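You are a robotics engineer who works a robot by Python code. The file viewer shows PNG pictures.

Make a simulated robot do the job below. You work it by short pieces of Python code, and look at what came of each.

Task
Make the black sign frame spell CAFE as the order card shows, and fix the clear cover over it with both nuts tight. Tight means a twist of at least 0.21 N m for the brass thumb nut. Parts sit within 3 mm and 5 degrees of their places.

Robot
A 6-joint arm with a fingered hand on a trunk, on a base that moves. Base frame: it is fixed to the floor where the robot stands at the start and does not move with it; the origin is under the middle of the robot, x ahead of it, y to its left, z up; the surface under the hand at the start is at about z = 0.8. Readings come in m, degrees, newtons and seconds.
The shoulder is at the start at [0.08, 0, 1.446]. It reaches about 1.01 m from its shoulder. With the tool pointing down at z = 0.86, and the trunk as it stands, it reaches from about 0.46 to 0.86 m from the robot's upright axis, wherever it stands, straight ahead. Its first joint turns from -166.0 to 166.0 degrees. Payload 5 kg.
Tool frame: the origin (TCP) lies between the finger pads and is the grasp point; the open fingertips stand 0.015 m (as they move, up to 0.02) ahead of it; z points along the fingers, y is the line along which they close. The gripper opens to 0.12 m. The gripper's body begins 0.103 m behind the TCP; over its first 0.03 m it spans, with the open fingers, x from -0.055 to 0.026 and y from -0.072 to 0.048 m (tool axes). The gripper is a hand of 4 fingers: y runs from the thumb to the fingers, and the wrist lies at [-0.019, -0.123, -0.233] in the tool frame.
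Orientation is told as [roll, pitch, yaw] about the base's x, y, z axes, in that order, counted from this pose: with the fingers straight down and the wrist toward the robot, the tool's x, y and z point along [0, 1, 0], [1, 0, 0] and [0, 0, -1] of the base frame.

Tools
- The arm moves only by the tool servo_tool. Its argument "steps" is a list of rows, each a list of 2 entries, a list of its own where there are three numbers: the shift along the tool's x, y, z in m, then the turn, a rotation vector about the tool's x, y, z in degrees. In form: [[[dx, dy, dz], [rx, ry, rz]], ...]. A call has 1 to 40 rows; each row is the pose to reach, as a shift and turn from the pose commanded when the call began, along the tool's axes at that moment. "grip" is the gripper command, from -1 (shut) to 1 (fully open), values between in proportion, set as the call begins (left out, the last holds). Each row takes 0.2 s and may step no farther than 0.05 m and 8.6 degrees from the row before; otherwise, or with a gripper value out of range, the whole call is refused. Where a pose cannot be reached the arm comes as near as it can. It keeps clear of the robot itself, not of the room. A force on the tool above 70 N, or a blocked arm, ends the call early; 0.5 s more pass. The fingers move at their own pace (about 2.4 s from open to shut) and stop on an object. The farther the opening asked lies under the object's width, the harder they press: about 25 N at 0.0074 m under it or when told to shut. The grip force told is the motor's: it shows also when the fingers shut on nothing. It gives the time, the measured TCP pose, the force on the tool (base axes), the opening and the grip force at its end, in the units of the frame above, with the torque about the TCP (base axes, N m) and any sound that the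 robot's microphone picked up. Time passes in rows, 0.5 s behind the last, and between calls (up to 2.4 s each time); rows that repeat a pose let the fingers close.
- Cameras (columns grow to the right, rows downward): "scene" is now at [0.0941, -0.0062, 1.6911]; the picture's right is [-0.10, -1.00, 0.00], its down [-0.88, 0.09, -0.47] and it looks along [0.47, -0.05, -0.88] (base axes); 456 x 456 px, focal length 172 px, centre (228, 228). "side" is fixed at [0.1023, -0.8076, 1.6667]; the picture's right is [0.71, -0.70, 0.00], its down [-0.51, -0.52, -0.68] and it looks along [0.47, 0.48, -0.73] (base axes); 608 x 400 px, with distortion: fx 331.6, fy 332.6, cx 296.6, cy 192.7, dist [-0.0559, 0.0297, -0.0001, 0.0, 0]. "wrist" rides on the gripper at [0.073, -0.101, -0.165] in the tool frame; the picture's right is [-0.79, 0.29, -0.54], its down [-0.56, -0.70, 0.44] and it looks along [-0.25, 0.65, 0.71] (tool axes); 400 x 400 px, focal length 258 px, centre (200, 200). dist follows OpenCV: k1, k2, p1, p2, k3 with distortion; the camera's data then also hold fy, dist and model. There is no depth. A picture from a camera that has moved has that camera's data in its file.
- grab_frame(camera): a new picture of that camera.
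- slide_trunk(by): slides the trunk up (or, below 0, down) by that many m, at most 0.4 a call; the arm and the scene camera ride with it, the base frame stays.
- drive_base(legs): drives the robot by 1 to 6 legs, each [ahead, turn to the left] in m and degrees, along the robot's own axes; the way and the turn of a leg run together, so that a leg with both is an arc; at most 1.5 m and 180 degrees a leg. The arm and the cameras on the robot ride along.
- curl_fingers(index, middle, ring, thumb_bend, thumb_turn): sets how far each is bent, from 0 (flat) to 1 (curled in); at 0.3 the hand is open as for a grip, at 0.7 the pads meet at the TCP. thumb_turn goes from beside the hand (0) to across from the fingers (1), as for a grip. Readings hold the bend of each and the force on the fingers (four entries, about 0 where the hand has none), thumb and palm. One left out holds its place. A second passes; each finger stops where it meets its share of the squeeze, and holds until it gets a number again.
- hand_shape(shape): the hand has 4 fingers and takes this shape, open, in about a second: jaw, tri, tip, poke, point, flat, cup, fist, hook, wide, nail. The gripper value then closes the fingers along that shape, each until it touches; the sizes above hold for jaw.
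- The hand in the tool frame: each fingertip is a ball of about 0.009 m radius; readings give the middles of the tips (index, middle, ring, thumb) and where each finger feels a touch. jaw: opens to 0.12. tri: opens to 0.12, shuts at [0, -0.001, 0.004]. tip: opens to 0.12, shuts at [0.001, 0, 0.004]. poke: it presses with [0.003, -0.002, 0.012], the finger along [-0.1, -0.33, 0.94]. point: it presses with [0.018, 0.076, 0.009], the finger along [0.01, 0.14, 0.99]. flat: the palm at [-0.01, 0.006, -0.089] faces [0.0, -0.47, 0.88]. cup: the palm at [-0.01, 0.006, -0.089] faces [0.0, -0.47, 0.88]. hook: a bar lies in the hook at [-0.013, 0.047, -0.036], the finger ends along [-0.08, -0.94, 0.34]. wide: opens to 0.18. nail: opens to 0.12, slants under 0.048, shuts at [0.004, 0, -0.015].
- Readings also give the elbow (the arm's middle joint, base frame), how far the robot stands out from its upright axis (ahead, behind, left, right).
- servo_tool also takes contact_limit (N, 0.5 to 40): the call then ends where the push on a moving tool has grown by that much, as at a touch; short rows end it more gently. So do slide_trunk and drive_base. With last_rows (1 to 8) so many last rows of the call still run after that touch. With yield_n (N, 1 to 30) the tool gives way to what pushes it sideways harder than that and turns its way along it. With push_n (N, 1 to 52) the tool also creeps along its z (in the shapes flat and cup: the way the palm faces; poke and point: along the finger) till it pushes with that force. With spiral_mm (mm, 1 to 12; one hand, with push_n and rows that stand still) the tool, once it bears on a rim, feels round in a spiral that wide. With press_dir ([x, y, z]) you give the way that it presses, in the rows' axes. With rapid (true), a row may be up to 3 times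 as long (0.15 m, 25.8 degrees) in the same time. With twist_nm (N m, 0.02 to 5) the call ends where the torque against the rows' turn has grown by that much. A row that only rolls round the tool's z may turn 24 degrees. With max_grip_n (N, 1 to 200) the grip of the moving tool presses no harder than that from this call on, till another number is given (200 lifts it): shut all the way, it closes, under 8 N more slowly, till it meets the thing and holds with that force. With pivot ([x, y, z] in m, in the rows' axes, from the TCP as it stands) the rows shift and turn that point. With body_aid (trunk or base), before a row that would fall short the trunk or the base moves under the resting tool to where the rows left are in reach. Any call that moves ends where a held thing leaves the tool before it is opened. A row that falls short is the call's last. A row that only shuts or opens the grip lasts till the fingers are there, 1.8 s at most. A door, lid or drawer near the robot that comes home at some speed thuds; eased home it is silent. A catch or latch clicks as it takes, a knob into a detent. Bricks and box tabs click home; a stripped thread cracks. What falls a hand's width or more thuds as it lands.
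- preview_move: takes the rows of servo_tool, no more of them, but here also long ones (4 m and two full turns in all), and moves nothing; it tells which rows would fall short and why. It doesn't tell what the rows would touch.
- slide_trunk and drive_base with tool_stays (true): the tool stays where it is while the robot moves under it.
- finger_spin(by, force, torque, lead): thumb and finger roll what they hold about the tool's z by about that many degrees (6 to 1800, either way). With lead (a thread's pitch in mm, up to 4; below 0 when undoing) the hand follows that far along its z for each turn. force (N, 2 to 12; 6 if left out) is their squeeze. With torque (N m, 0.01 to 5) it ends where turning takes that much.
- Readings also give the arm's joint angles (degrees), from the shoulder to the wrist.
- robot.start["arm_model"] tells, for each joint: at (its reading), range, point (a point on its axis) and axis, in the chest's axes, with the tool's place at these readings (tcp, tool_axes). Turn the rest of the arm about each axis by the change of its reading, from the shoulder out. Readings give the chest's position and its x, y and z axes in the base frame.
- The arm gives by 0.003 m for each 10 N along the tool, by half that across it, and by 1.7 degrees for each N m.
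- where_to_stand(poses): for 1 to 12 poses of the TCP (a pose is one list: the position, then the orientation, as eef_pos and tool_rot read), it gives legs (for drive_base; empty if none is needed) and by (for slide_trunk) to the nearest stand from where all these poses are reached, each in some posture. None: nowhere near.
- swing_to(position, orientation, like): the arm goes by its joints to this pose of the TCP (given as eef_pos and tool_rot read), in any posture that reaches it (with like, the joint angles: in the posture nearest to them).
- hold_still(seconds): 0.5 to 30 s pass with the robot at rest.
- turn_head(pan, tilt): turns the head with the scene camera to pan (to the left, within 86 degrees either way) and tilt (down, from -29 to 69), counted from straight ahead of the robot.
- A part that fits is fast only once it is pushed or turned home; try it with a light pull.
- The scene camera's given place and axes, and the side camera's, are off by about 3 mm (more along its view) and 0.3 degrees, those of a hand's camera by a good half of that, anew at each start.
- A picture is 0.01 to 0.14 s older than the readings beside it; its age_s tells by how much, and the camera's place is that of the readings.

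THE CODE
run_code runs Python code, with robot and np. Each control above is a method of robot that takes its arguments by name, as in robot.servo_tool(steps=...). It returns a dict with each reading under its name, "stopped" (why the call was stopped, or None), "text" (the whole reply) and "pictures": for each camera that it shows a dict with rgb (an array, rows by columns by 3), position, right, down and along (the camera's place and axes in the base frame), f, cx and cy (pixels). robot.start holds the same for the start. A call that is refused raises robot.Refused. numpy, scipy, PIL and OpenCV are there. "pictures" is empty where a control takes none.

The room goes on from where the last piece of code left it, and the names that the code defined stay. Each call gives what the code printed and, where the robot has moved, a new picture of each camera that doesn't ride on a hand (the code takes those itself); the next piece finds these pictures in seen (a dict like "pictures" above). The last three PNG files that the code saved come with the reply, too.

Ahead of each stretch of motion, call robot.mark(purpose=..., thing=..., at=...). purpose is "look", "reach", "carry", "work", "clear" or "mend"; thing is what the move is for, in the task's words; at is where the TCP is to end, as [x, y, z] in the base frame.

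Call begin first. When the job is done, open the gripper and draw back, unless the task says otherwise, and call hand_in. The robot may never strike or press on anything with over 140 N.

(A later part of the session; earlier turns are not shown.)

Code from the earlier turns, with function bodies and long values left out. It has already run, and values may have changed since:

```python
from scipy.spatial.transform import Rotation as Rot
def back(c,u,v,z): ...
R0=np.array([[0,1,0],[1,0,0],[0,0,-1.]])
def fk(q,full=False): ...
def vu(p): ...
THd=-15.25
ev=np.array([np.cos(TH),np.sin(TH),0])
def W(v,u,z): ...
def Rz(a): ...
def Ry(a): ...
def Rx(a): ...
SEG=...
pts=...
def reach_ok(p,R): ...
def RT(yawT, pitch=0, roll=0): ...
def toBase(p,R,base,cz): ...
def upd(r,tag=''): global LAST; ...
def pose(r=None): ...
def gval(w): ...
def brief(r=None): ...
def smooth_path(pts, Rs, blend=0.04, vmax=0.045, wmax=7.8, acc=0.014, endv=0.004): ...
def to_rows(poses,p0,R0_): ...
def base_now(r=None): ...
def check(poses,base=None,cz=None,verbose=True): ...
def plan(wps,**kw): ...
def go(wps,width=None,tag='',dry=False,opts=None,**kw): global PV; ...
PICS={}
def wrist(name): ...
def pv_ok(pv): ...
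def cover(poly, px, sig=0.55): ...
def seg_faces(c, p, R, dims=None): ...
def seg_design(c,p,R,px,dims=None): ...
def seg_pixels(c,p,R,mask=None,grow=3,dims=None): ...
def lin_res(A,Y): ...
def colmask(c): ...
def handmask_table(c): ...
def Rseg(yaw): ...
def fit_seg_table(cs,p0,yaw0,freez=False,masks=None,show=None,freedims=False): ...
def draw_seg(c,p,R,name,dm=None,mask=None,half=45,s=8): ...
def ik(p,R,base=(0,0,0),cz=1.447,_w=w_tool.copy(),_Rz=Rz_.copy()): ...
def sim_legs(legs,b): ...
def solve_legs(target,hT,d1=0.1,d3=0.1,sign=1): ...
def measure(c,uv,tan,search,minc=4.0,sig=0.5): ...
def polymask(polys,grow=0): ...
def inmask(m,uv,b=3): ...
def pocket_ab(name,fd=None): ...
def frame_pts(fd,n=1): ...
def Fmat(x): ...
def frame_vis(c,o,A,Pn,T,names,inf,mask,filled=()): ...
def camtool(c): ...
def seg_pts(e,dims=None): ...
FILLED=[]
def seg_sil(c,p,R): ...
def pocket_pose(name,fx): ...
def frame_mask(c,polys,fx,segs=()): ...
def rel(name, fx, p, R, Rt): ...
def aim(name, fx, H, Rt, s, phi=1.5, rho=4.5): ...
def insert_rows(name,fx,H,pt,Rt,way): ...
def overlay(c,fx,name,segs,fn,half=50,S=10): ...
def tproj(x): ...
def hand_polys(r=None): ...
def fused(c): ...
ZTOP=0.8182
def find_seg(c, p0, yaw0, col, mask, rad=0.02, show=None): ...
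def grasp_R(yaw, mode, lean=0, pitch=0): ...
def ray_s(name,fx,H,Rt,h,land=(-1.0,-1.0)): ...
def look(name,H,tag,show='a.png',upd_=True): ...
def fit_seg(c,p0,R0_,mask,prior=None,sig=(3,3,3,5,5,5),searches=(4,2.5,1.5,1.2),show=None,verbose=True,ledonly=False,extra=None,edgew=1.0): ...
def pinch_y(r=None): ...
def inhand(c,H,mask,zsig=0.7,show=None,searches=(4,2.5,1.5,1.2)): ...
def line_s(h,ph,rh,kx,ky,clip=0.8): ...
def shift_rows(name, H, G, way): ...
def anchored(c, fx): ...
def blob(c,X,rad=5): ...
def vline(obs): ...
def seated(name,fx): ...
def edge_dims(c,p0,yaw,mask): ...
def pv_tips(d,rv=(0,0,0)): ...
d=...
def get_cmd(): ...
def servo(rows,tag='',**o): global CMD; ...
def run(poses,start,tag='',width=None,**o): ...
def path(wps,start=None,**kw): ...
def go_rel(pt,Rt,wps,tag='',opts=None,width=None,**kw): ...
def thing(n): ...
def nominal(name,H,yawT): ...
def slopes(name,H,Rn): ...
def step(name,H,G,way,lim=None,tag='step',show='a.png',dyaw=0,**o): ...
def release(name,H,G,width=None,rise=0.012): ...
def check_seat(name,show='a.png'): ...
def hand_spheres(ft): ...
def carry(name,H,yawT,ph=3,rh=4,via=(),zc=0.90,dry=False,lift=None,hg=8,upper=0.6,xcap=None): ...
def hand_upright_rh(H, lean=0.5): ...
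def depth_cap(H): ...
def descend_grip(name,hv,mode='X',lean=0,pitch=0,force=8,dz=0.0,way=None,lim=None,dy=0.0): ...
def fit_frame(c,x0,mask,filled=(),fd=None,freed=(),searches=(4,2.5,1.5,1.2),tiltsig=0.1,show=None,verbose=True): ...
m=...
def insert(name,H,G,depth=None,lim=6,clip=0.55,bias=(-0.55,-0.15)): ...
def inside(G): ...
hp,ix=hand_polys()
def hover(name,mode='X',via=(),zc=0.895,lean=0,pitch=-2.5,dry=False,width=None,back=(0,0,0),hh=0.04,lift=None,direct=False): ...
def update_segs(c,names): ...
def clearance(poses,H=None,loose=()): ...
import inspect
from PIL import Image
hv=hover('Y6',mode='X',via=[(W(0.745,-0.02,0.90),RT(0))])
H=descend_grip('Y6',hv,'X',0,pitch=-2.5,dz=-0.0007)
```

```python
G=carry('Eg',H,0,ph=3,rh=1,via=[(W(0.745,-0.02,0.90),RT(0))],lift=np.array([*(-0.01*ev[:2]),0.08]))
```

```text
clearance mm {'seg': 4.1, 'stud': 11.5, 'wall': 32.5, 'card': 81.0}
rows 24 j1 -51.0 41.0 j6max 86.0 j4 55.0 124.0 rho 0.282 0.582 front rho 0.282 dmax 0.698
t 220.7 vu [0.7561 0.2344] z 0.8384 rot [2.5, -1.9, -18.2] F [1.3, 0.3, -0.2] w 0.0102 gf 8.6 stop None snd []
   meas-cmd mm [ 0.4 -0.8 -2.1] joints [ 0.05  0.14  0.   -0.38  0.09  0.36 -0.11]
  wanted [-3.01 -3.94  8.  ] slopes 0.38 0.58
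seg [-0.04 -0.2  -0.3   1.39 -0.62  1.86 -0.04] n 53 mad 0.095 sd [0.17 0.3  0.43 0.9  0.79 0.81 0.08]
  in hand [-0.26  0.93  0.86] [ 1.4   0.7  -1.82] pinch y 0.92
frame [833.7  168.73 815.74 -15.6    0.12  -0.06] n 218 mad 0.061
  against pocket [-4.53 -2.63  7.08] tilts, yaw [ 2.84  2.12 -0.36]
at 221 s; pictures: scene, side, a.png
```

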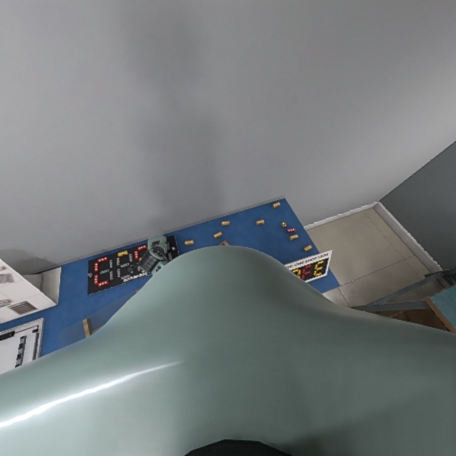

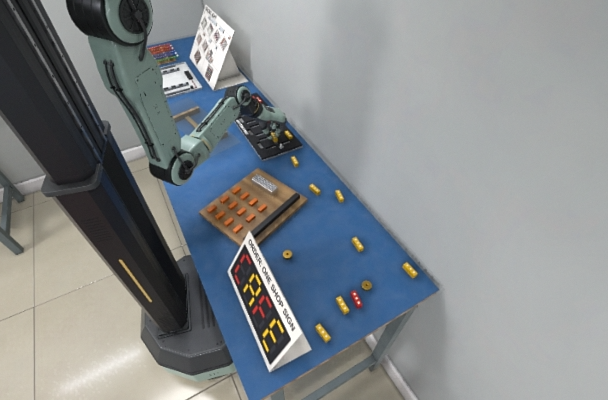

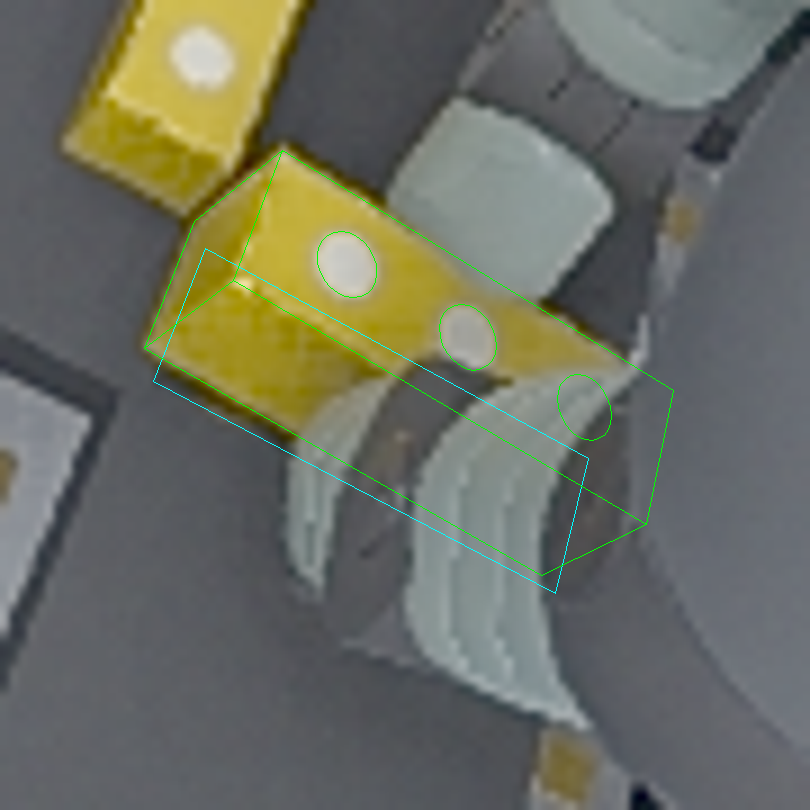

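```python
G=insert('Eg',H,G,bias=(-0.5,-0.2))
if inside(G):
    ok=release('Eg',H,G)
    if ok: SEG.pop('Y6',None)
print(FILLED)
```

```text
fingertips would touch at -0.6 going to -1.2
t 222.0 vu [0.7582 0.2303] z 0.832 rot [2.5, -1.9, -18.2] F [0.5, 0.4, 0.8] w 0.0109 gf 8.3 stop None snd []
   meas-cmd mm [-0.2 -0.1 -0.2] joints [ 0.05 -0.06  0.   -0.19  0.1   0.35 -0.19]
   [[0.0018, 0.0083, 0.0045], None, None, [-0.0006, -0.0056, 0.004]] [6.6, 0.0, 0.0, 0.1, 6.6, 0.1]
seg [-0.13 -0.16 -0.4   1.23 -0.72  2.01 -0.04] n 52 mad 0.079 sd [0.17 0.3  0.42 1.   0.76 0.77 0.08]
  in hand [-0.36  0.89  0.96] [ 1.24  0.8  -1.97] pinch y 0.92
frame [834.3  169.04 815.02 -15.55   0.07  -0.02] n 198 mad 0.067
  against pocket [ 0.39 -0.42 -1.11] tilts, yaw [ 2.94  1.98 -0.21]
   error [ 0.34 -0.77  0.04]
t 224.1 vu [0.7582 0.2293] z 0.8438 rot [2.5, -1.9, -18.2] F [0.1, -0.2, -0.3] w 0.022 gf 0.0 stop None snd []
   meas-cmd mm [-0.5 -1.1 -0.4] joints [ 0.07 -0.1   0.   -0.07  0.13  0.32 -0.21]
   [0.0019, 0.0198, 0.0038] [0.0001, -0.0197, 0.003]
frame [835.23 167.86 816.89 -15.63   0.09  -0.09] n 181 mad 0.063
seg [ 0.17 -0.07 -0.11 -0.51  0.3  -0.08 -0.09] n 20 mad 0.086 sd [0.17 0.26 0.48 2.69 1.4  0.47 0.08]
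  seated? True offset [ 0.17 -0.07 -0.11] [-0.5  0.3 -0.1]
['Cd', 'Cf', 'Ca', 'Ce', 'Fa', 'Aa', 'Ea', 'Ff', 'Fg', 'Ef', 'Eg']
at 224 s; pictures: scene, side, a.png
```

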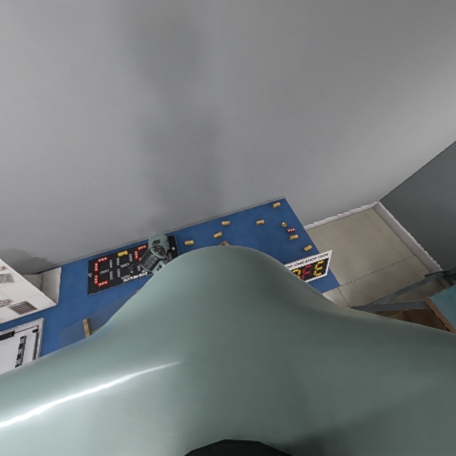

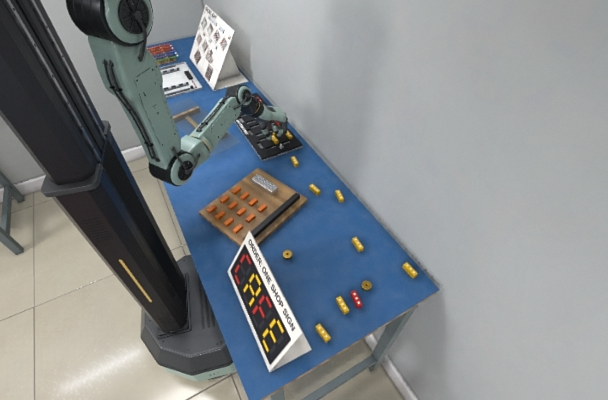

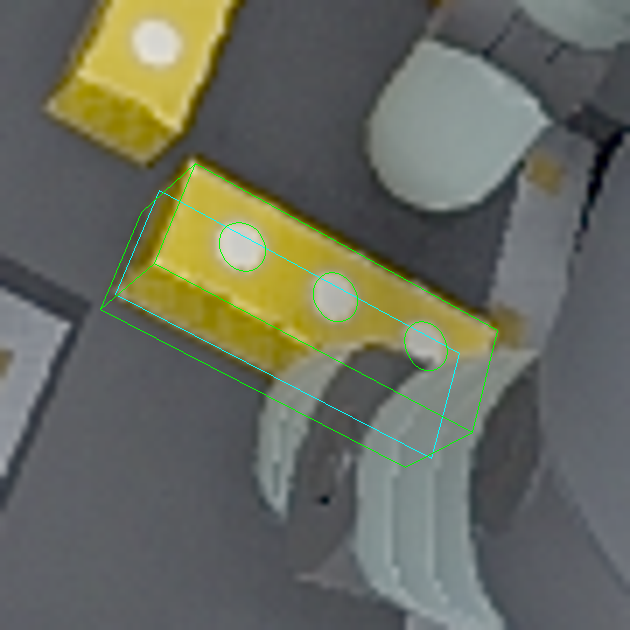

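```python
viaY5=[(W(0.755,-0.05,0.90),Rz(THd-25)@Rx(8)@R0)]
poses=hover('Y5',mode='L',via=viaY5,lean=19,pitch=-2.5,dry=True)
```

```text
clearance mm {'seg': 65.1, 'stud': 44.0, 'wall': 11.7, 'card': 98.2}
rows 22 j1 -48.0 29.0 j6max 77.0 j4 67.0 123.0 rho 0.287 0.551 front rho 0.287 dmax 0.668
every row is in reach
fingertips at the last pose, as now bent (base frame): [[0.679, -0.712, 0.856], [0.654, -0.679, 0.91], [0.632, -0.67, 0.911], [0.686, -0.673, 0.856]]
at 224 s; pictures: scene, side
```

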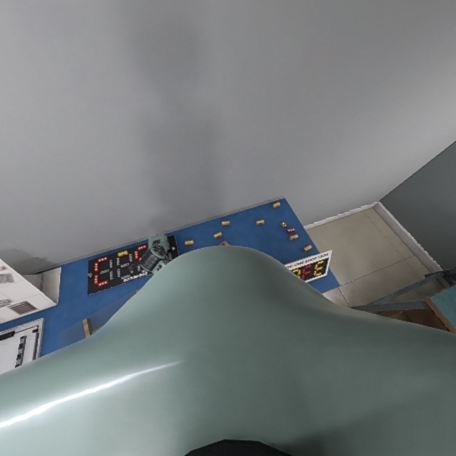

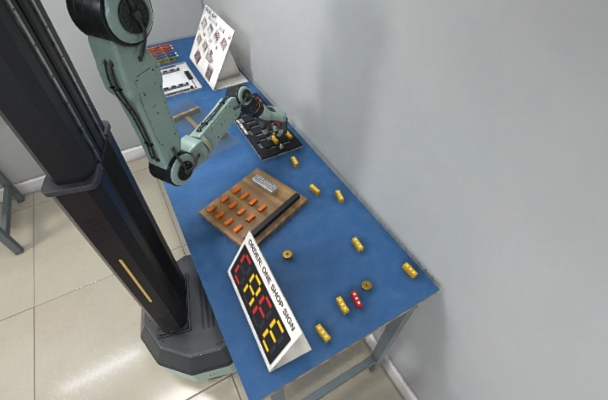

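```python
hv=hover('Y5',mode='L',via=viaY5,lean=19,pitch=-2.5)
```

```text
clearance mm {'seg': 65.1, 'stud': 44.0, 'wall': 11.7, 'card': 98.2}
rows 22 j1 -48.0 29.0 j6max 77.0 j4 67.0 123.0 rho 0.287 0.551 front rho 0.287 dmax 0.668
t 229.0 vu [ 0.839  -0.4876] z 0.8598 rot [18.9, -2.4, -103.1] F [0.2, -0.1, -0.3] w 0.0591 gf 0.0 stop None snd []
   meas-cmd mm [ 0.2  0.7 -0. ] joints [-0.04  0.14  0.   -0.33 -0.    0.03  0.12]
seg [-1.14  0.07  0.02 -0.    0.    2.89 -0.06] n 35 mad 0.068 sd [0.24 0.12 0.39 0.1  0.1  0.65 0.08]
  found [ 0.6786 -0.6919  0.8182] -13.2 moved by [-2.4 -0.1] -0.1
at 229 s; pictures: scene, side, b.png
```

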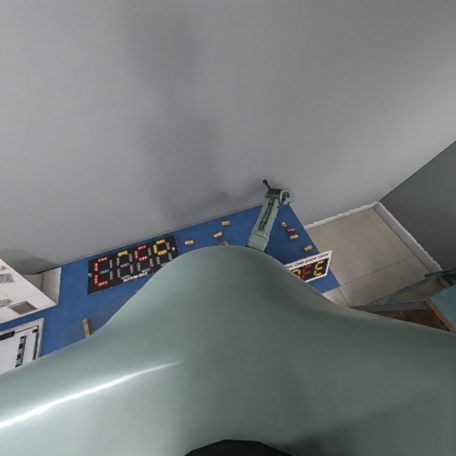

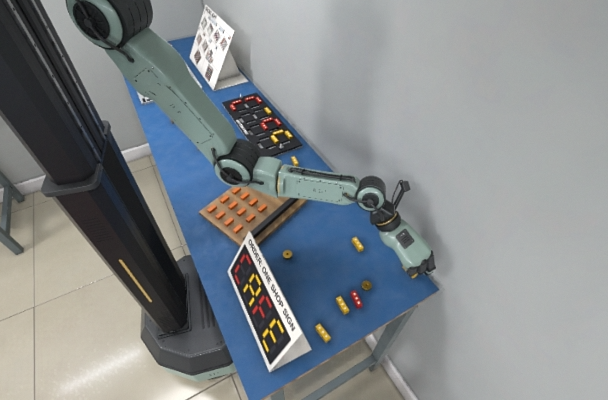

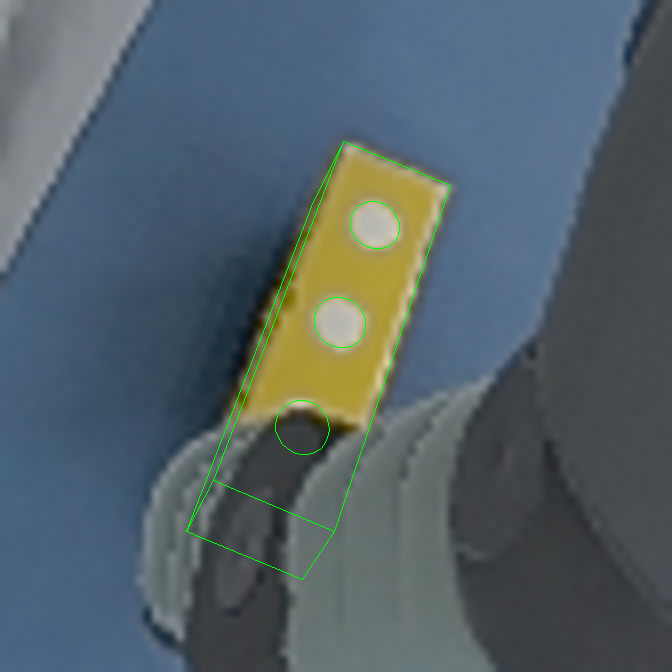

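```python
H=descend_grip('Y5',hv,'L',19,pitch=-2.5,dz=-0.0004)
print(depth_cap(H))
```

```text
rows 5 j1 29.0 29.0 j6max 52.0 j4 59.0 65.0 rho 0.55 0.551 front rho 0.55 dmax 0.69
t 230.3 vu [ 0.8353 -0.4897] z 0.8201 rot [19.0, -2.4, -103.1] F [0.6, 0.8, 0.3] w 0.0591 gf 0.1 stop None snd []
   meas-cmd mm [ 0.2 -0.5 -0. ] joints [ 0.03  0.18  0.   -0.21  0.14  0.04 -0.25]
seg [ 1.63 -0.72 -0.22  0.   -0.01 -0.11 -0.11] n 59 mad 0.102 sd [0.42 0.09 0.7  0.15 0.15 0.34 0.06]
  before closing: in tool [ 0.11 -2.55  3.1 ] fused z 0.8206 cmd z 0.8197
t 231.6 vu [ 0.8353 -0.4896] z 0.8202 rot [19.0, -2.4, -103.2] F [-0.5, 0.3, -1.4] w 0.0393 gf 8.2 stop None snd []
   meas-cmd mm [ 0.2 -0.4  0.1] joints [ 0.03  0.18  0.   -0.21  0.14  0.04 -0.15]
   [0.0015, 0.0279, 0.0047] [-0.0004, -0.0298, 0.0038] [[0.0013, 0.0233, 0.0033], None, None, [-0.0004, -0.0223, 0.0039]] [5.8, 0.0, 0.0, 0.1, 6.0, 0.0]
seg [-0.39  0.16 -0.85 -0.26 -0.07  0.27 -0.08] n 48 mad 0.105 sd [0.29 0.08 0.48 4.1  0.72 0.39 0.06]
  in hand [ 0.2  -0.8   3.34] [ 0.03 -0.25 -0.29] pinch y -0.37
-2.10136089900358
at 232 s; pictures: scene, side, a.png
```

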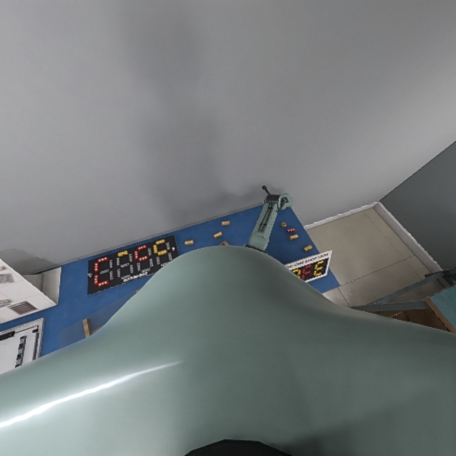

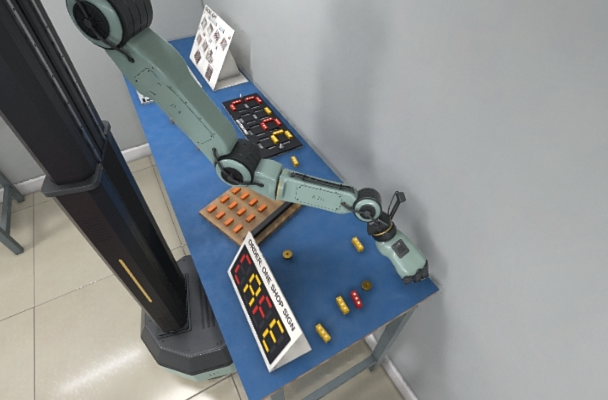

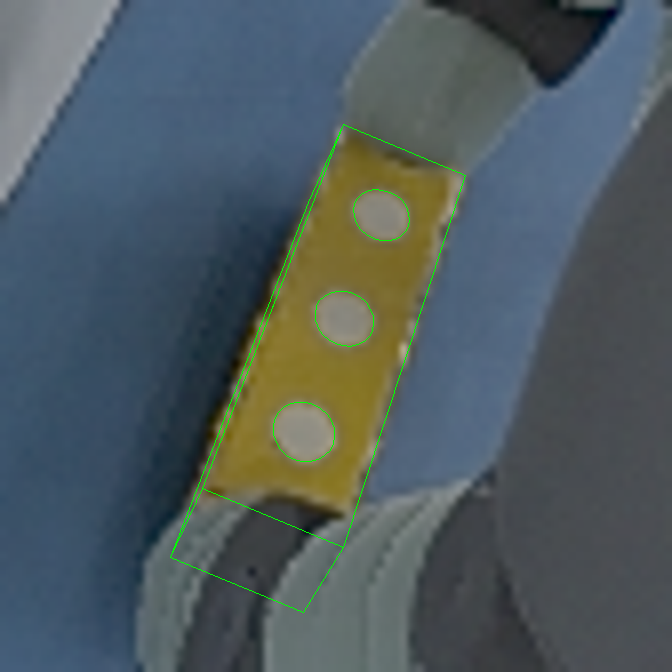

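```python
viaC=[(W(0.765,-0.05,0.90),Rz(THd-40)@Rx(19)@R0)]
poses=carry('Af',H,0,ph=2,rh=0,via=viaC,lift=np.array([*(-0.02*ev[:2]),0.08]),dry=True)
```

```text
clearance mm {'seg': 3.2, 'stud': 37.0, 'wall': 19.7, 'card': 92.9}
rows 31 j1 -62.0 30.0 j6max 72.0 j4 62.0 122.0 rho 0.276 0.547 front rho 0.276 dmax 0.681
every row is in reach
fingertips at the last pose, as now bent (base frame): [[0.912, 0.234, 0.838], [0.872, 0.211, 0.894], [0.862, 0.19, 0.895], [0.856, 0.248, 0.838]]
at 232 s; pictures: scene, side
```

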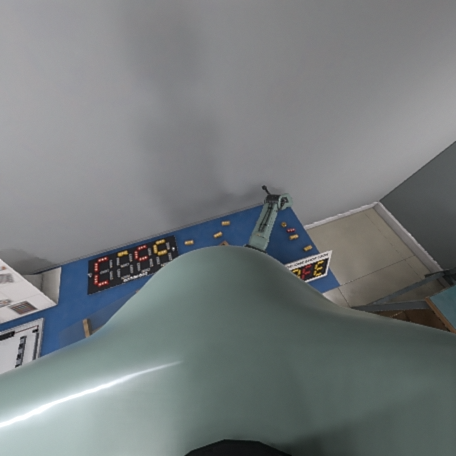

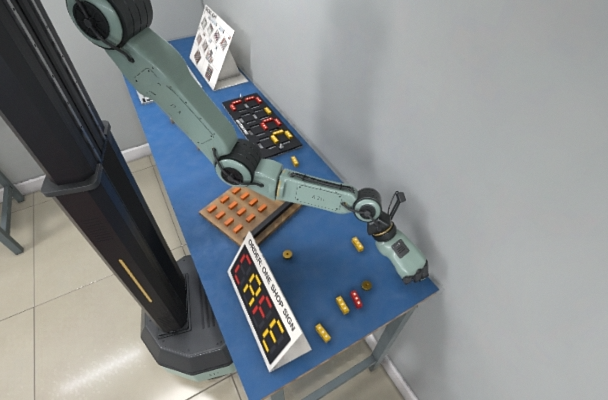

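```python
G=carry('Af',H,0,ph=2,rh=0,via=viaC,lift=np.array([*(-0.02*ev[:2]),0.08]))
print(depth_cap(H))
```

```text
clearance mm {'seg': 3.2, 'stud': 37.0, 'wall': 19.7, 'card': 92.9}
rows 31 j1 -62.0 30.0 j6max 72.0 j4 62.0 122.0 rho 0.276 0.547 front rho 0.276 dmax 0.681
t 238.1 vu [0.7914 0.4625] z 0.8422 rot [19.1, -0.4, -15.9] F [0.2, 0.3, 0.5] w 0.039 gf 7.9 stop None snd []
   meas-cmd mm [ 0.8 -1.1 -0.4] joints [ 0.1   0.13  0.   -0.35 -0.08  0.06  0.03]
  wanted [-4.12 -0.45  8.  ] slopes 0.52 0.06
seg [-0.54 -0.08 -0.65  1.81 -0.25  0.87 -0.1 ] n 48 mad 0.072 sd [0.29 0.08 0.48 3.72 0.74 0.37 0.06]
  in hand [ 0.05 -0.94  3.06] [ 0.02  1.84 -0.83] pinch y -0.66
frame [833.98 168.94 815.81 -15.67   0.05  -0.03] n 164 mad 0.085
  against pocket [-2.98 -0.85  7.51] tilts, yaw [ 1.87  1.91 -0.55]
-2.8683711715146964
at 238 s; pictures: scene, side, a.png
```

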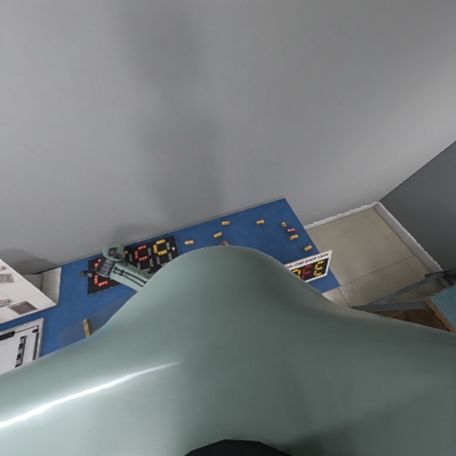

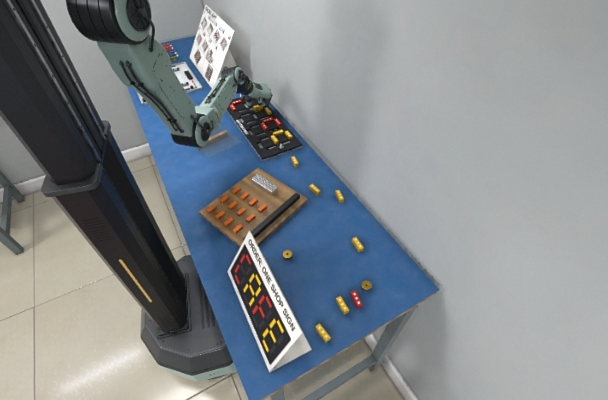

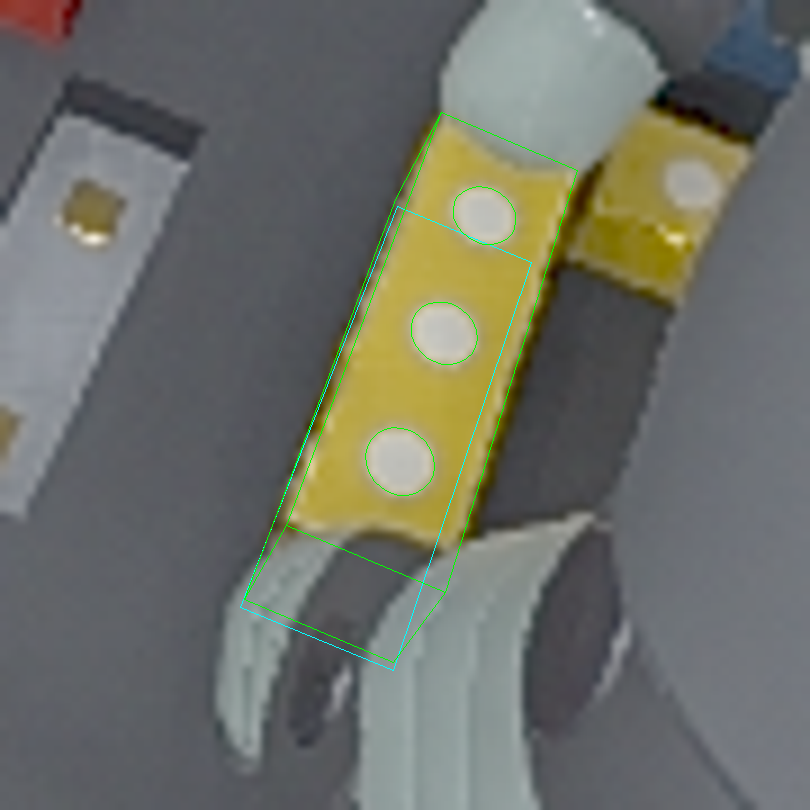

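```python
G=step('Af',H,G,[(-1.4,-0.3,3.4,2),(-0.8,-0.15,1.5,1),(-0.6,-0.1,-1.6,2)],lim=6)
print(inside(G),depth_cap(H))
if inside(G):
    ok=release('Af',H,G,width=0.050)
    if ok: SEG.pop('Y5',None)
print(FILLED)
```

```text
t 239.8 vu [0.7935 0.463 ] z 0.8313 rot [19.1, -0.4, -15.9] F [2.3, -0.7, -0.1] w 0.0387 gf 7.5 stop None snd []
   meas-cmd mm [ 0.8  0.2 -2.2] joints [-0.04  0.12  0.   -0.33 -0.22  0.05  0.2 ]
   [[-0.0005, 0.0219, 0.0044], None, None, [-0.0017, -0.0218, 0.0043]] [8.9, 0.0, 0.1, 0.0, 6.9, 0.0]
seg [-0.31 -0.03 -0.31  1.96 -0.15  0.5  -0.09] n 46 mad 0.077 sd [0.29 0.08 0.47 3.8  0.75 0.37 0.06]
  in hand [ 0.2  -0.7   2.77] [-0.01  1.98 -0.44] pinch y -0.6
frame [834.79 168.49 816.08 -15.62   0.04  -0.06] n 163 mad 0.08
  against pocket [-1.04 -0.9  -1.29] tilts, yaw [ 1.83  2.   -0.12]
   error [-0.44 -0.8   0.31]
True -2.535460311699902
t 241.9 vu [0.7936 0.4643] z 0.8447 rot [19.1, -0.4, -15.9] F [0.2, 0.6, -0.2] w 0.0499 gf 0.0 stop None snd []
   meas-cmd mm [ 1.3  1.4 -0.8] joints [-0.16  0.37  0.   -0.71 -0.35  0.17  0.39]
   [0.0, 0.0337, 0.0049] [0.0, -0.0355, 0.0042]
frame [834.36 167.67 816.17 -15.67   0.05  -0.03] n 154 mad 0.092
seg [-0.04 -0.18 -0.38  0.17 -0.52 -0.   -0.08] n 27 mad 0.04 sd [0.29 0.09 0.58 2.73 0.97 0.35 0.06]
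  seated? True offset [-0.04 -0.18 -0.38] [ 0.2 -0.5 -0. ]
['Cd', 'Cf', 'Ca', 'Ce', 'Fa', 'Aa', 'Ea', 'Ff', 'Fg', 'Ef', 'Eg', 'Af']
at 242 s; pictures: scene, side, a.png
```

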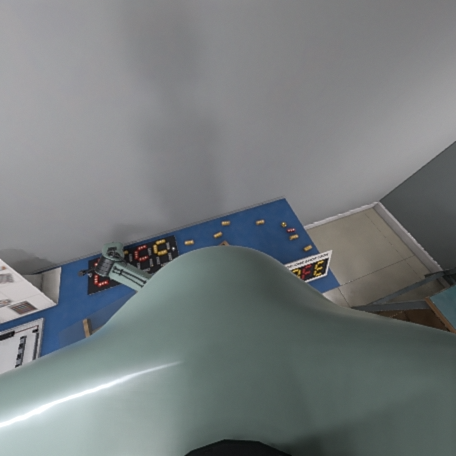

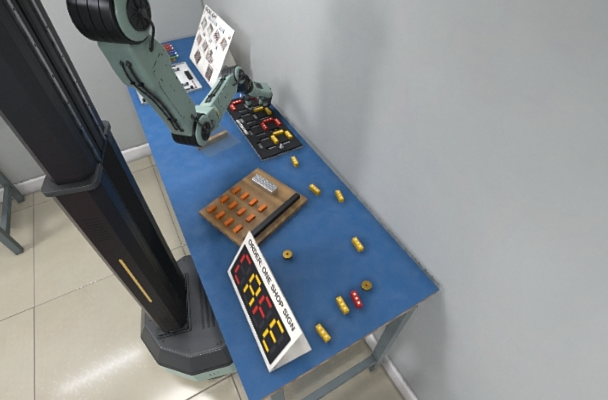

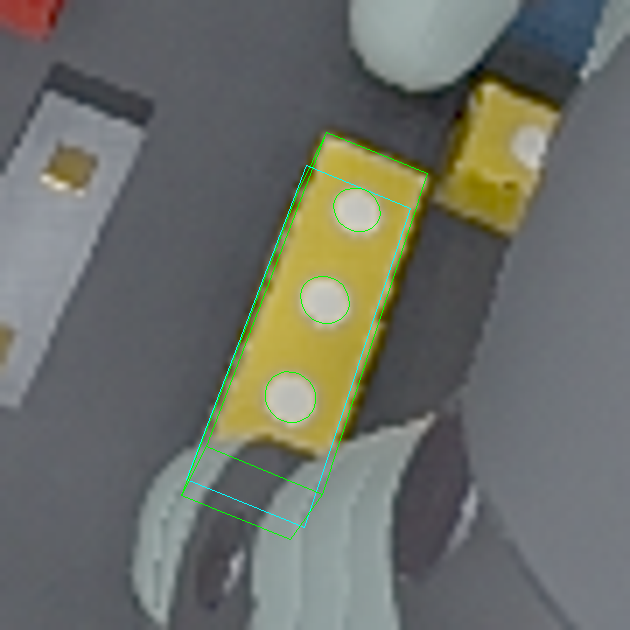

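```python
SEG['Y9']=(0.3645+0.001,-0.636+0.001,-6.)
for ln in (-6,-10,0):
    viaY9=[(W(0.755,0.0,0.90),Rz(THd-10)@Rx(10)@R0),(W(0.64,-0.36,0.90),Rz(THd-65)@Rx(ln)@R0)]
    poses=hover('Y9',mode='L',via=viaY9,lean=ln,pitch=-2.5,dry=True)
```

```text
clearance mm {'seg': 56.1, 'stud': 47.8, 'wall': 43.2, 'card': 3.5}
rows 28 j1 -61.0 53.0 j6max 79.0 j4 83.0 124.0 rho 0.282 0.484 front rho 0.282 dmax 0.612
every row is in reach
fingertips at the last pose, as now bent (base frame): [[0.361, -0.669, 0.856], [0.361, -0.627, 0.917], [0.341, -0.621, 0.928], [0.369, -0.599, 0.854]]
  clearance mm {'seg': 56.1, 'stud': 47.8, 'wall': 43.2, 'card': 9.1}
rows 28 j1 -61.0 51.0 j6max 81.0 j4 83.0 124.0 rho 0.284 0.484 front rho 0.284 dmax 0.612
every row is in reach
fingertips at the last pose, as now bent (base frame): [[0.361, -0.669, 0.856], [0.365, -0.627, 0.917], [0.346, -0.622, 0.93], [0.369, -0.599, 0.854]]
  clearance mm {'seg': 56.0, 'stud': 47.8, 'wall': 43.1, 'card': -7.9}
rows 28 j1 -61.0 56.0 j6max 77.0 j4 83.0 124.0 rho 0.28 0.484 front rho 0.28 dmax 0.612
every row is in reach
fingertips at the last pose, as now bent (base frame): [[0.362, -0.669, 0.856], [0.355, -0.626, 0.916], [0.334, -0.621, 0.925], [0.369, -0.599, 0.854]]
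at 242 s; pictures: scene, side
```

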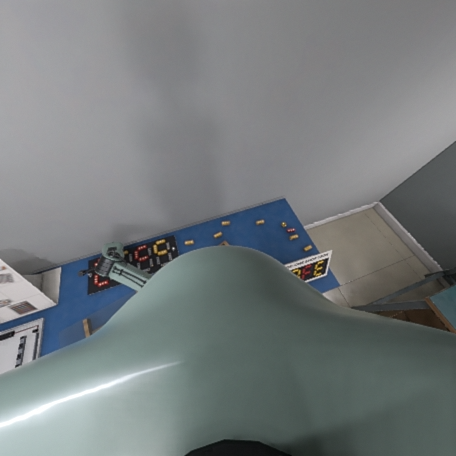

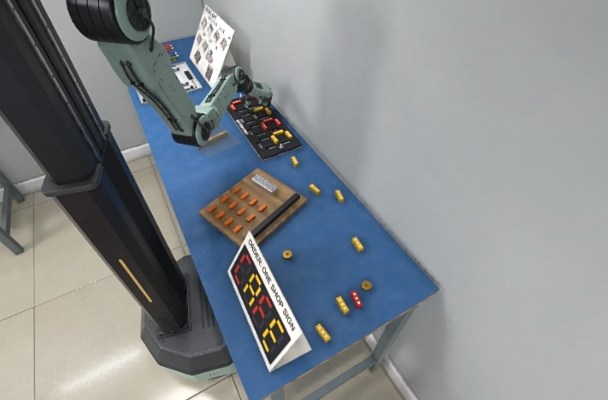

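```python
ln=-10
viaY9=[(W(0.755,0.0,0.90),Rz(THd-10)@Rx(10)@R0),(W(0.64,-0.36,0.90),Rz(THd-65)@Rx(ln)@R0)]
hv=hover('Y9',mode='L',via=viaY9,lean=ln,pitch=-2.5)
Image.fromarray(PICS['hoverY9']['rgb']).resize((800,800),Image.LANCZOS).save('w.png')
```

```text
clearance mm {'seg': 56.1, 'stud': 47.8, 'wall': 43.2, 'card': 9.1}
rows 28 j1 -61.0 51.0 j6max 81.0 j4 83.0 124.0 rho 0.284 0.484 front rho 0.284 dmax 0.612
t 247.8 vu [ 0.5203 -0.5172] z 0.8588 rot [-10.1, -2.4, -96.1] F [0.2, 0.0, -0.8] w 0.0587 gf 0.1 stop None snd []
   meas-cmd mm [ 0.4 -0.8 -1. ] joints [-0.18  0.07  0.   -0.28 -0.13 -0.02  0.35]
seg [ 0.75 -0.66 -0.03  0.    0.   -1.94  0.24] n 34 mad 0.415 sd [0.32 0.2  0.39 0.1  0.1  0.47 0.16]
  found [ 0.3629 -0.639   0.8182] -21.4 moved by [-2.6 -4. ] -15.4
at 248 s; pictures: scene, side, b.png, w.png
```

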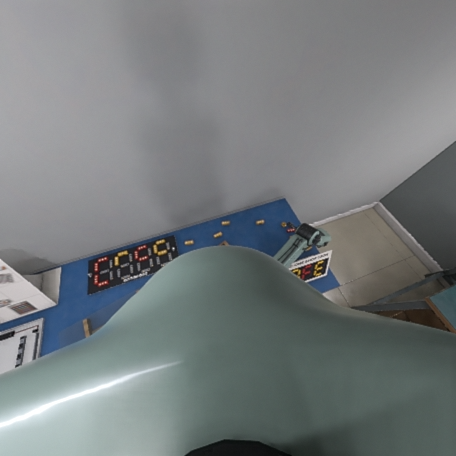

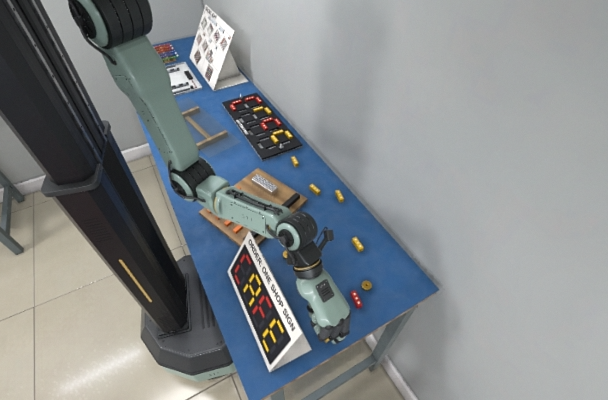

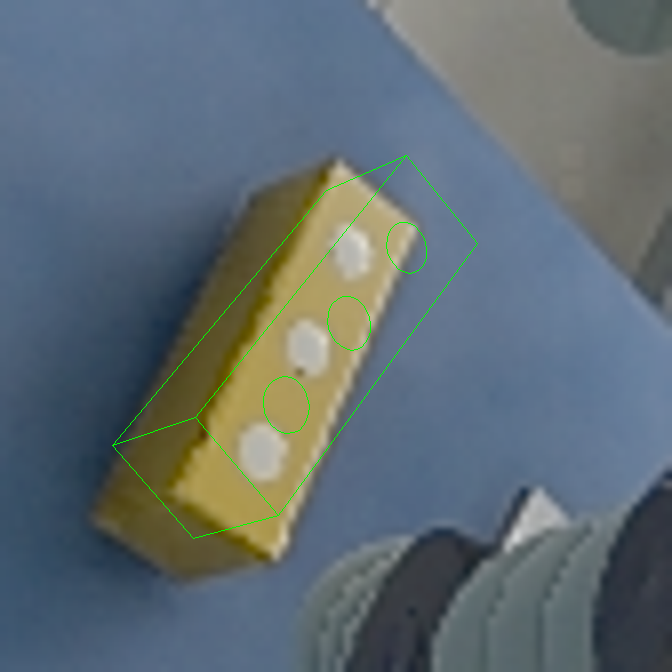

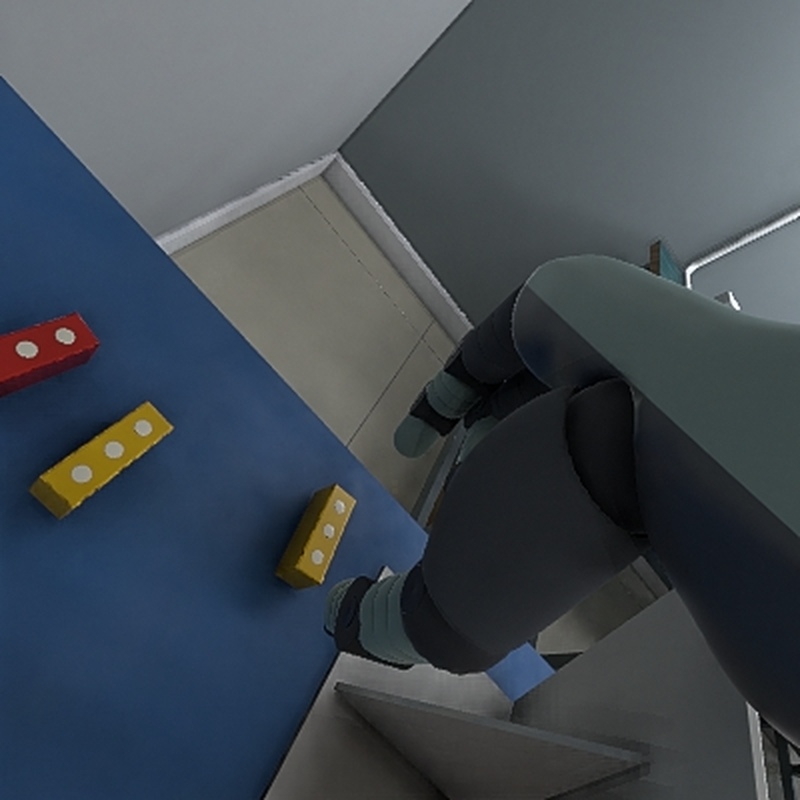

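```python
c=PICS['hoverY9']
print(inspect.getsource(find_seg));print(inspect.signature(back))
pts=[back(c,(339/2-0.25,507/2-0.25),ZTOP),back(c,(328/2-0.25,531/2-0.25),ZTOP),back(c,(317/2-0.25,557/2-0.25),ZTOP)]
pts=np.array(pts).reshape(3,-1);print(pts)
d=pts[2]-pts[0];yaw=np.degrees(np.arctan2(d[1],d[0]))-90;print(yaw,np.linalg.norm(d))
hp,ix=hand_polys();m=polymask(hp+[ix],3)
p1,R1_=fit_seg(c,pts.mean(0),Rseg(yaw),m,sig=(5,5,0.4,0.1,0.1,5),searches=(3,2,1.5,1.2),show='b.png')
print(p1,Rot.from_matrix(R1_@Rseg(0).T).as_rotvec(degrees=True))
```

```text
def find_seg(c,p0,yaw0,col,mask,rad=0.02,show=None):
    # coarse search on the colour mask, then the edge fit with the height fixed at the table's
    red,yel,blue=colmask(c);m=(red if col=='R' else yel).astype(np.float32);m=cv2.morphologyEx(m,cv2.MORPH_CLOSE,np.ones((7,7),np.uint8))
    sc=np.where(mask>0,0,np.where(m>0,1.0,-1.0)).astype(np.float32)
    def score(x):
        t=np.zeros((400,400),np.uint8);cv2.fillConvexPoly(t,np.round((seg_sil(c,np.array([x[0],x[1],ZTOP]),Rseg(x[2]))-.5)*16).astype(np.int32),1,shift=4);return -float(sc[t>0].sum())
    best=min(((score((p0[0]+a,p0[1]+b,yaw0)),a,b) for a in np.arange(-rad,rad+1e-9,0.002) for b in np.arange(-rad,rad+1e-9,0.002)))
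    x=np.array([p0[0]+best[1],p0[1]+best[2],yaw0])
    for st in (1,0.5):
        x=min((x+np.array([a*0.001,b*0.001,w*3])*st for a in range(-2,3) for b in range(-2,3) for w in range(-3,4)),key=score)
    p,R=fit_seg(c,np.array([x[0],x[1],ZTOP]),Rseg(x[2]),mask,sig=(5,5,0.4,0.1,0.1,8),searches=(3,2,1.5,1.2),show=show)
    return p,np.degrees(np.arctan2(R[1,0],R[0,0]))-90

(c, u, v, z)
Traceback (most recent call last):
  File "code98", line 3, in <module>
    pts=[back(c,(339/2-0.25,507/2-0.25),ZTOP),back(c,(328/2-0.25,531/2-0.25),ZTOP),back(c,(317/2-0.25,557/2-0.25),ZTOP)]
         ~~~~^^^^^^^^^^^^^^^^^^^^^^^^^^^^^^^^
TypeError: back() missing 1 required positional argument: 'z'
at 248 s; pictures: none, as the robot has not moved
```

```python
def seg_from_leds(c,px,show=None,col='Y'):
    pts=np.array([back(c,u,v,ZTOP) for u,v in px]).reshape(len(px),-1)
    d=pts[-1]-pts[0];yaw=(np.degrees(np.arctan2(d[1],d[0]))-90+90)%180-90
    hp,ix=hand_polys();m=polymask(hp+[ix],3)
    p1,R1_=fit_seg(c,pts.mean(0),Rseg(yaw),m,sig=(5,5,0.4,0.1,0.1,5),searches=(3,2,1.5,1.2),show=show)
    return p1,np.degrees(np.arctan2(R1_[1,0],R1_[0,0]))-90
p9,y9=seg_from_leds(c,[(339/2,507/2),(328/2,531/2),(317/2,557/2)],show='b.png');print(p9,y9)
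p8,y8=seg_from_leds(c,[(143/2,428/2),(113/2,450/2),(81/2,474/2)],show='a.png');print(p8,y8,SEG['Y8'])
```

```text
seg [-0.17  0.27 -0.21 -0.04 -0.03 -0.49 -0.14] n 100 mad 0.186 sd [0.22 0.19 0.35 0.1  0.1  0.27 0.07]
[ 0.3669 -0.6341  0.818 ] -8.024251966654944
seg [-0.04  0.21  0.02  0.01 -0.03  0.12 -0.08] n 66 mad 0.098 sd [0.14 0.05 0.32 0.1  0.1  0.19 0.05]
[ 0.4585 -0.6206  0.8182] -18.564855379333736 (0.456, -0.6225, -18)
at 248 s; pictures: b.png, a.png
```

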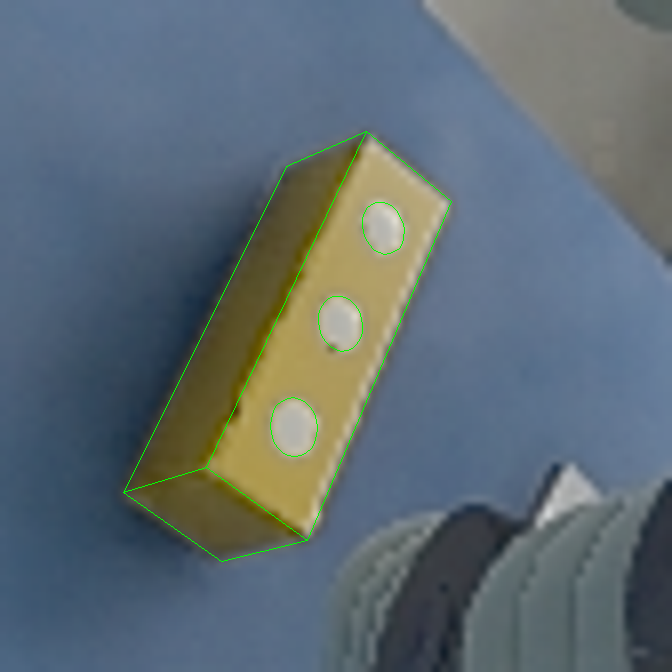

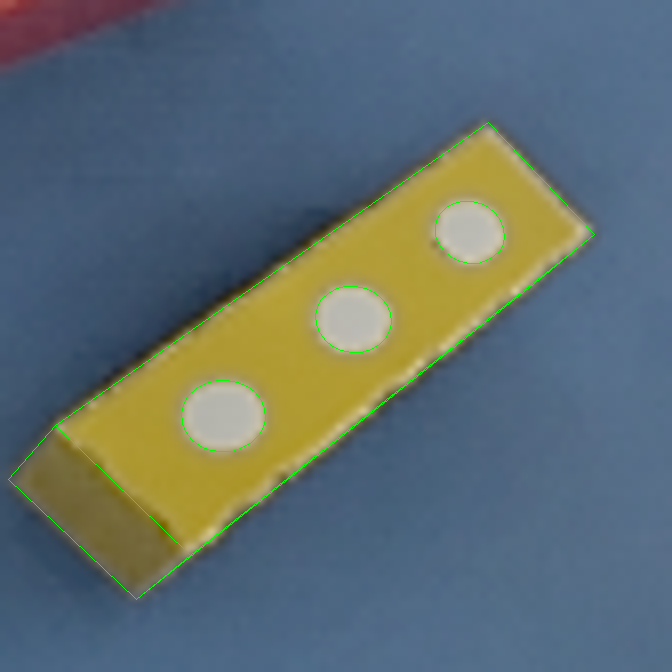

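```python
SEG['Y8']=(p8[0],p8[1],y8);SEG['Y9']=(p9[0],p9[1],y9)
hv=(c,p9,y9)
print(vu(back(c,385/2,567/2,0.803)),vu(p9))
H=descend_grip('Y9',hv,'L',ln,pitch=-2.5,dz=-0.0008)
print(depth_cap(H))
```

```text
[ 0.4774 -0.5332] [ 0.5208 -0.5152]
rows 5 j1 50.0 51.0 j6max 66.0 j4 88.0 93.0 rho 0.438 0.44 front rho 0.438 dmax 0.593
t 249.3 vu [ 0.5198 -0.5158] z 0.8191 rot [-10.0, -2.2, -97.7] F [-0.6, -0.4, -1.0] w 0.0587 gf 0.1 stop None snd []
   meas-cmd mm [-0.5  0.2 -0.6] joints [-0.    0.04  0.   -0.14  0.16  0.05 -0.24]
seg [-1.2  -1.08  0.19 -0.06 -0.03  0.69 -0.17] n 96 mad 0.256 sd [0.48 0.44 0.66 0.15 0.15 0.4  0.08]
  before closing: in tool [ 0.51 -0.8   0.91] fused z 0.8191 cmd z 0.8193
t 251.0 vu [ 0.5198 -0.5159] z 0.8192 rot [-10.0, -2.2, -97.7] F [0.1, 0.2, 0.5] w 0.0405 gf 7.9 stop None snd []
   meas-cmd mm [-0.5  0.1 -0.5] joints [-0.    0.04  0.   -0.14  0.16 -0.05 -0.24]
   [0.0, 0.0271, 0.0046] [-0.0002, -0.0308, 0.0026] [[0.0004, 0.0216, 0.0037], None, None, [-0.0001, -0.0231, 0.0027]] [7.2, 0.0, 0.0, 0.0, 7.2, 0.0]
seg [ 0.1  -0.62 -0.3   4.71 -0.65  0.41 -0.11] n 83 mad 0.152 sd [0.3  0.29 0.42 0.72 0.75 0.62 0.08]
  in hand [-0.05 -1.34  1.33] [-0.7   4.72 -0.1 ] pinch y -1.43
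-1.4342273351349437
at 251 s; pictures: scene, side, a.png
```

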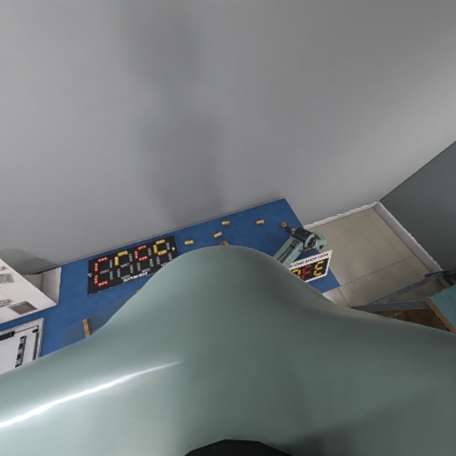

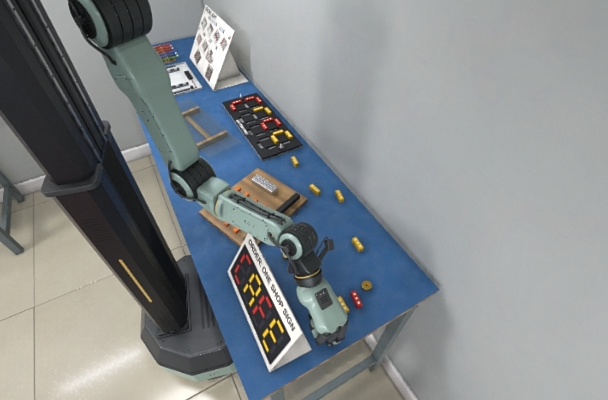

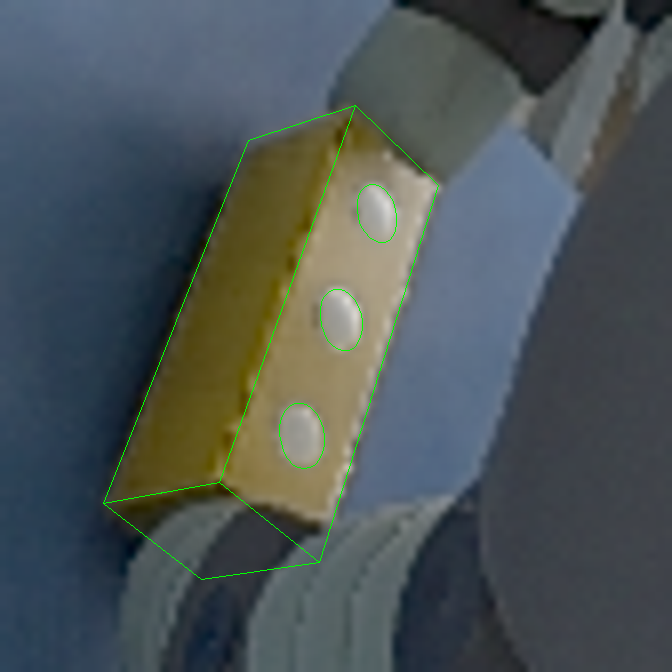

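```python
viaC=[(W(0.655,-0.36,0.90),Rz(THd-65)@Rx(ln)@R0),(W(0.76,0.0,0.90),Rz(THd-10)@Rx(-4)@R0)]
poses=carry('Ab',H,0,ph=2,rh=0,via=viaC,lift=np.array([*(0.03*ev[:2]),0.08]),dry=True)
print(H['k'],Rot.from_matrix(poses[-1][1]@R0.T).as_euler('xyz',degrees=True))
```

```text
clearance mm {'seg': 1.4, 'stud': 37.5, 'wall': 41.4, 'card': 13.9}
rows 31 j1 -69.0 50.0 j6max 91.0 j4 69.0 123.0 rho 0.293 0.549 front rho 0.293 dmax 0.661
every row is in reach
fingertips at the last pose, as now bent (base frame): [[0.894, 0.175, 0.835], [0.867, 0.19, 0.905], [0.858, 0.173, 0.918], [0.838, 0.191, 0.838]]
(np.float64(0.6237435030443977), np.float64(0.702169782011696)) [-14.7071   0.3424 -15.6265]
at 251 s; pictures: scene, side
```

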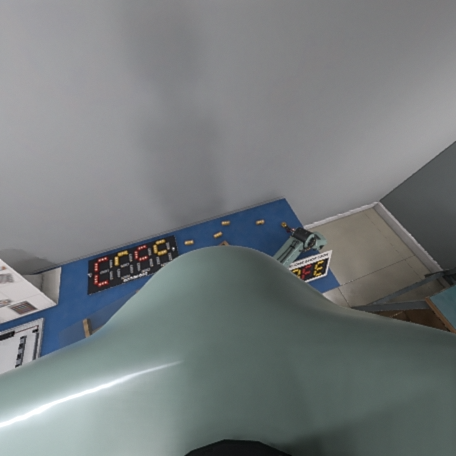

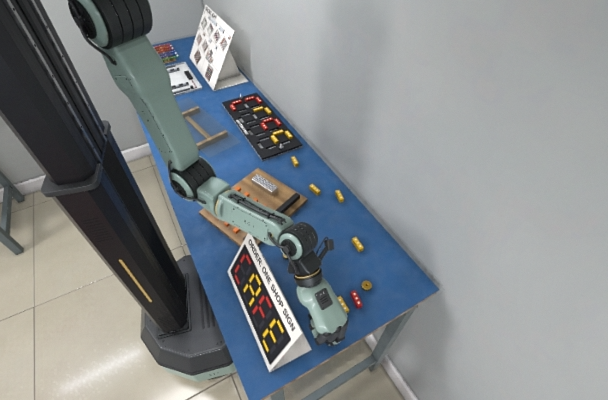

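```python
src=inspect.getsource(carry).replace('xcap=None):','xcap=None,ycap=None):').replace("        return s\n","        if ycap: s[1]=max(s[1],-ycap)\n        return s\n")
CARRY_SRC=src;exec(src)
poses=carry('Ab',H,0,ph=2,rh=0,via=viaC,lift=np.array([*(0.03*ev[:2]),0.08]),dry=True,ycap=1.5)
G=carry('Ab',H,0,ph=2,rh=0,via=viaC,lift=np.array([*(0.03*ev[:2]),0.08]),ycap=1.5)
print(depth_cap(H))
```

```text
clearance mm {'seg': 1.8, 'stud': 37.4, 'wall': 41.4, 'card': 13.8}
rows 31 j1 -67.0 50.0 j6max 91.0 j4 70.0 123.0 rho 0.293 0.542 front rho 0.293 dmax 0.658
every row is in reach
fingertips at the last pose, as now bent (base frame): [[0.893, 0.172, 0.835], [0.866, 0.187, 0.905], [0.857, 0.169, 0.918], [0.838, 0.188, 0.838]]
  clearance mm {'seg': 1.8, 'stud': 37.4, 'wall': 41.4, 'card': 13.8}
rows 31 j1 -67.0 50.0 j6max 91.0 j4 70.0 123.0 rho 0.293 0.542 front rho 0.293 dmax 0.658
t 257.6 vu [0.7887 0.403 ] z 0.8396 rot [-14.6, 0.4, -15.9] F [0.1, 0.0, -0.3] w 0.0396 gf 7.2 stop None snd []
   meas-cmd mm [-0.7  1.3 -1.2] joints [-0.02  0.21  0.   -0.55  0.09  0.12  0.41]
  wanted [-4.99 -1.5   8.  ] slopes 0.62 0.7
seg [-0.23  0.24  0.42  2.23 -0.81  0.8  -0.16] n 81 mad 0.152 sd [0.3  0.29 0.42 0.83 0.62 0.5  0.07]
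  in hand [ 0.67 -1.64  0.46] [-0.93  2.26 -0.55] pinch y -1.7
frame [836.   168.59 815.34 -15.51   0.13  -0.1 ] n 297 mad 0.065
  against pocket [-5.64 -3.88  7.08] tilts, yaw [ 1.95 -2.42 -0.21]
-0.37102053839906457
at 258 s; pictures: scene, side, a.png
```

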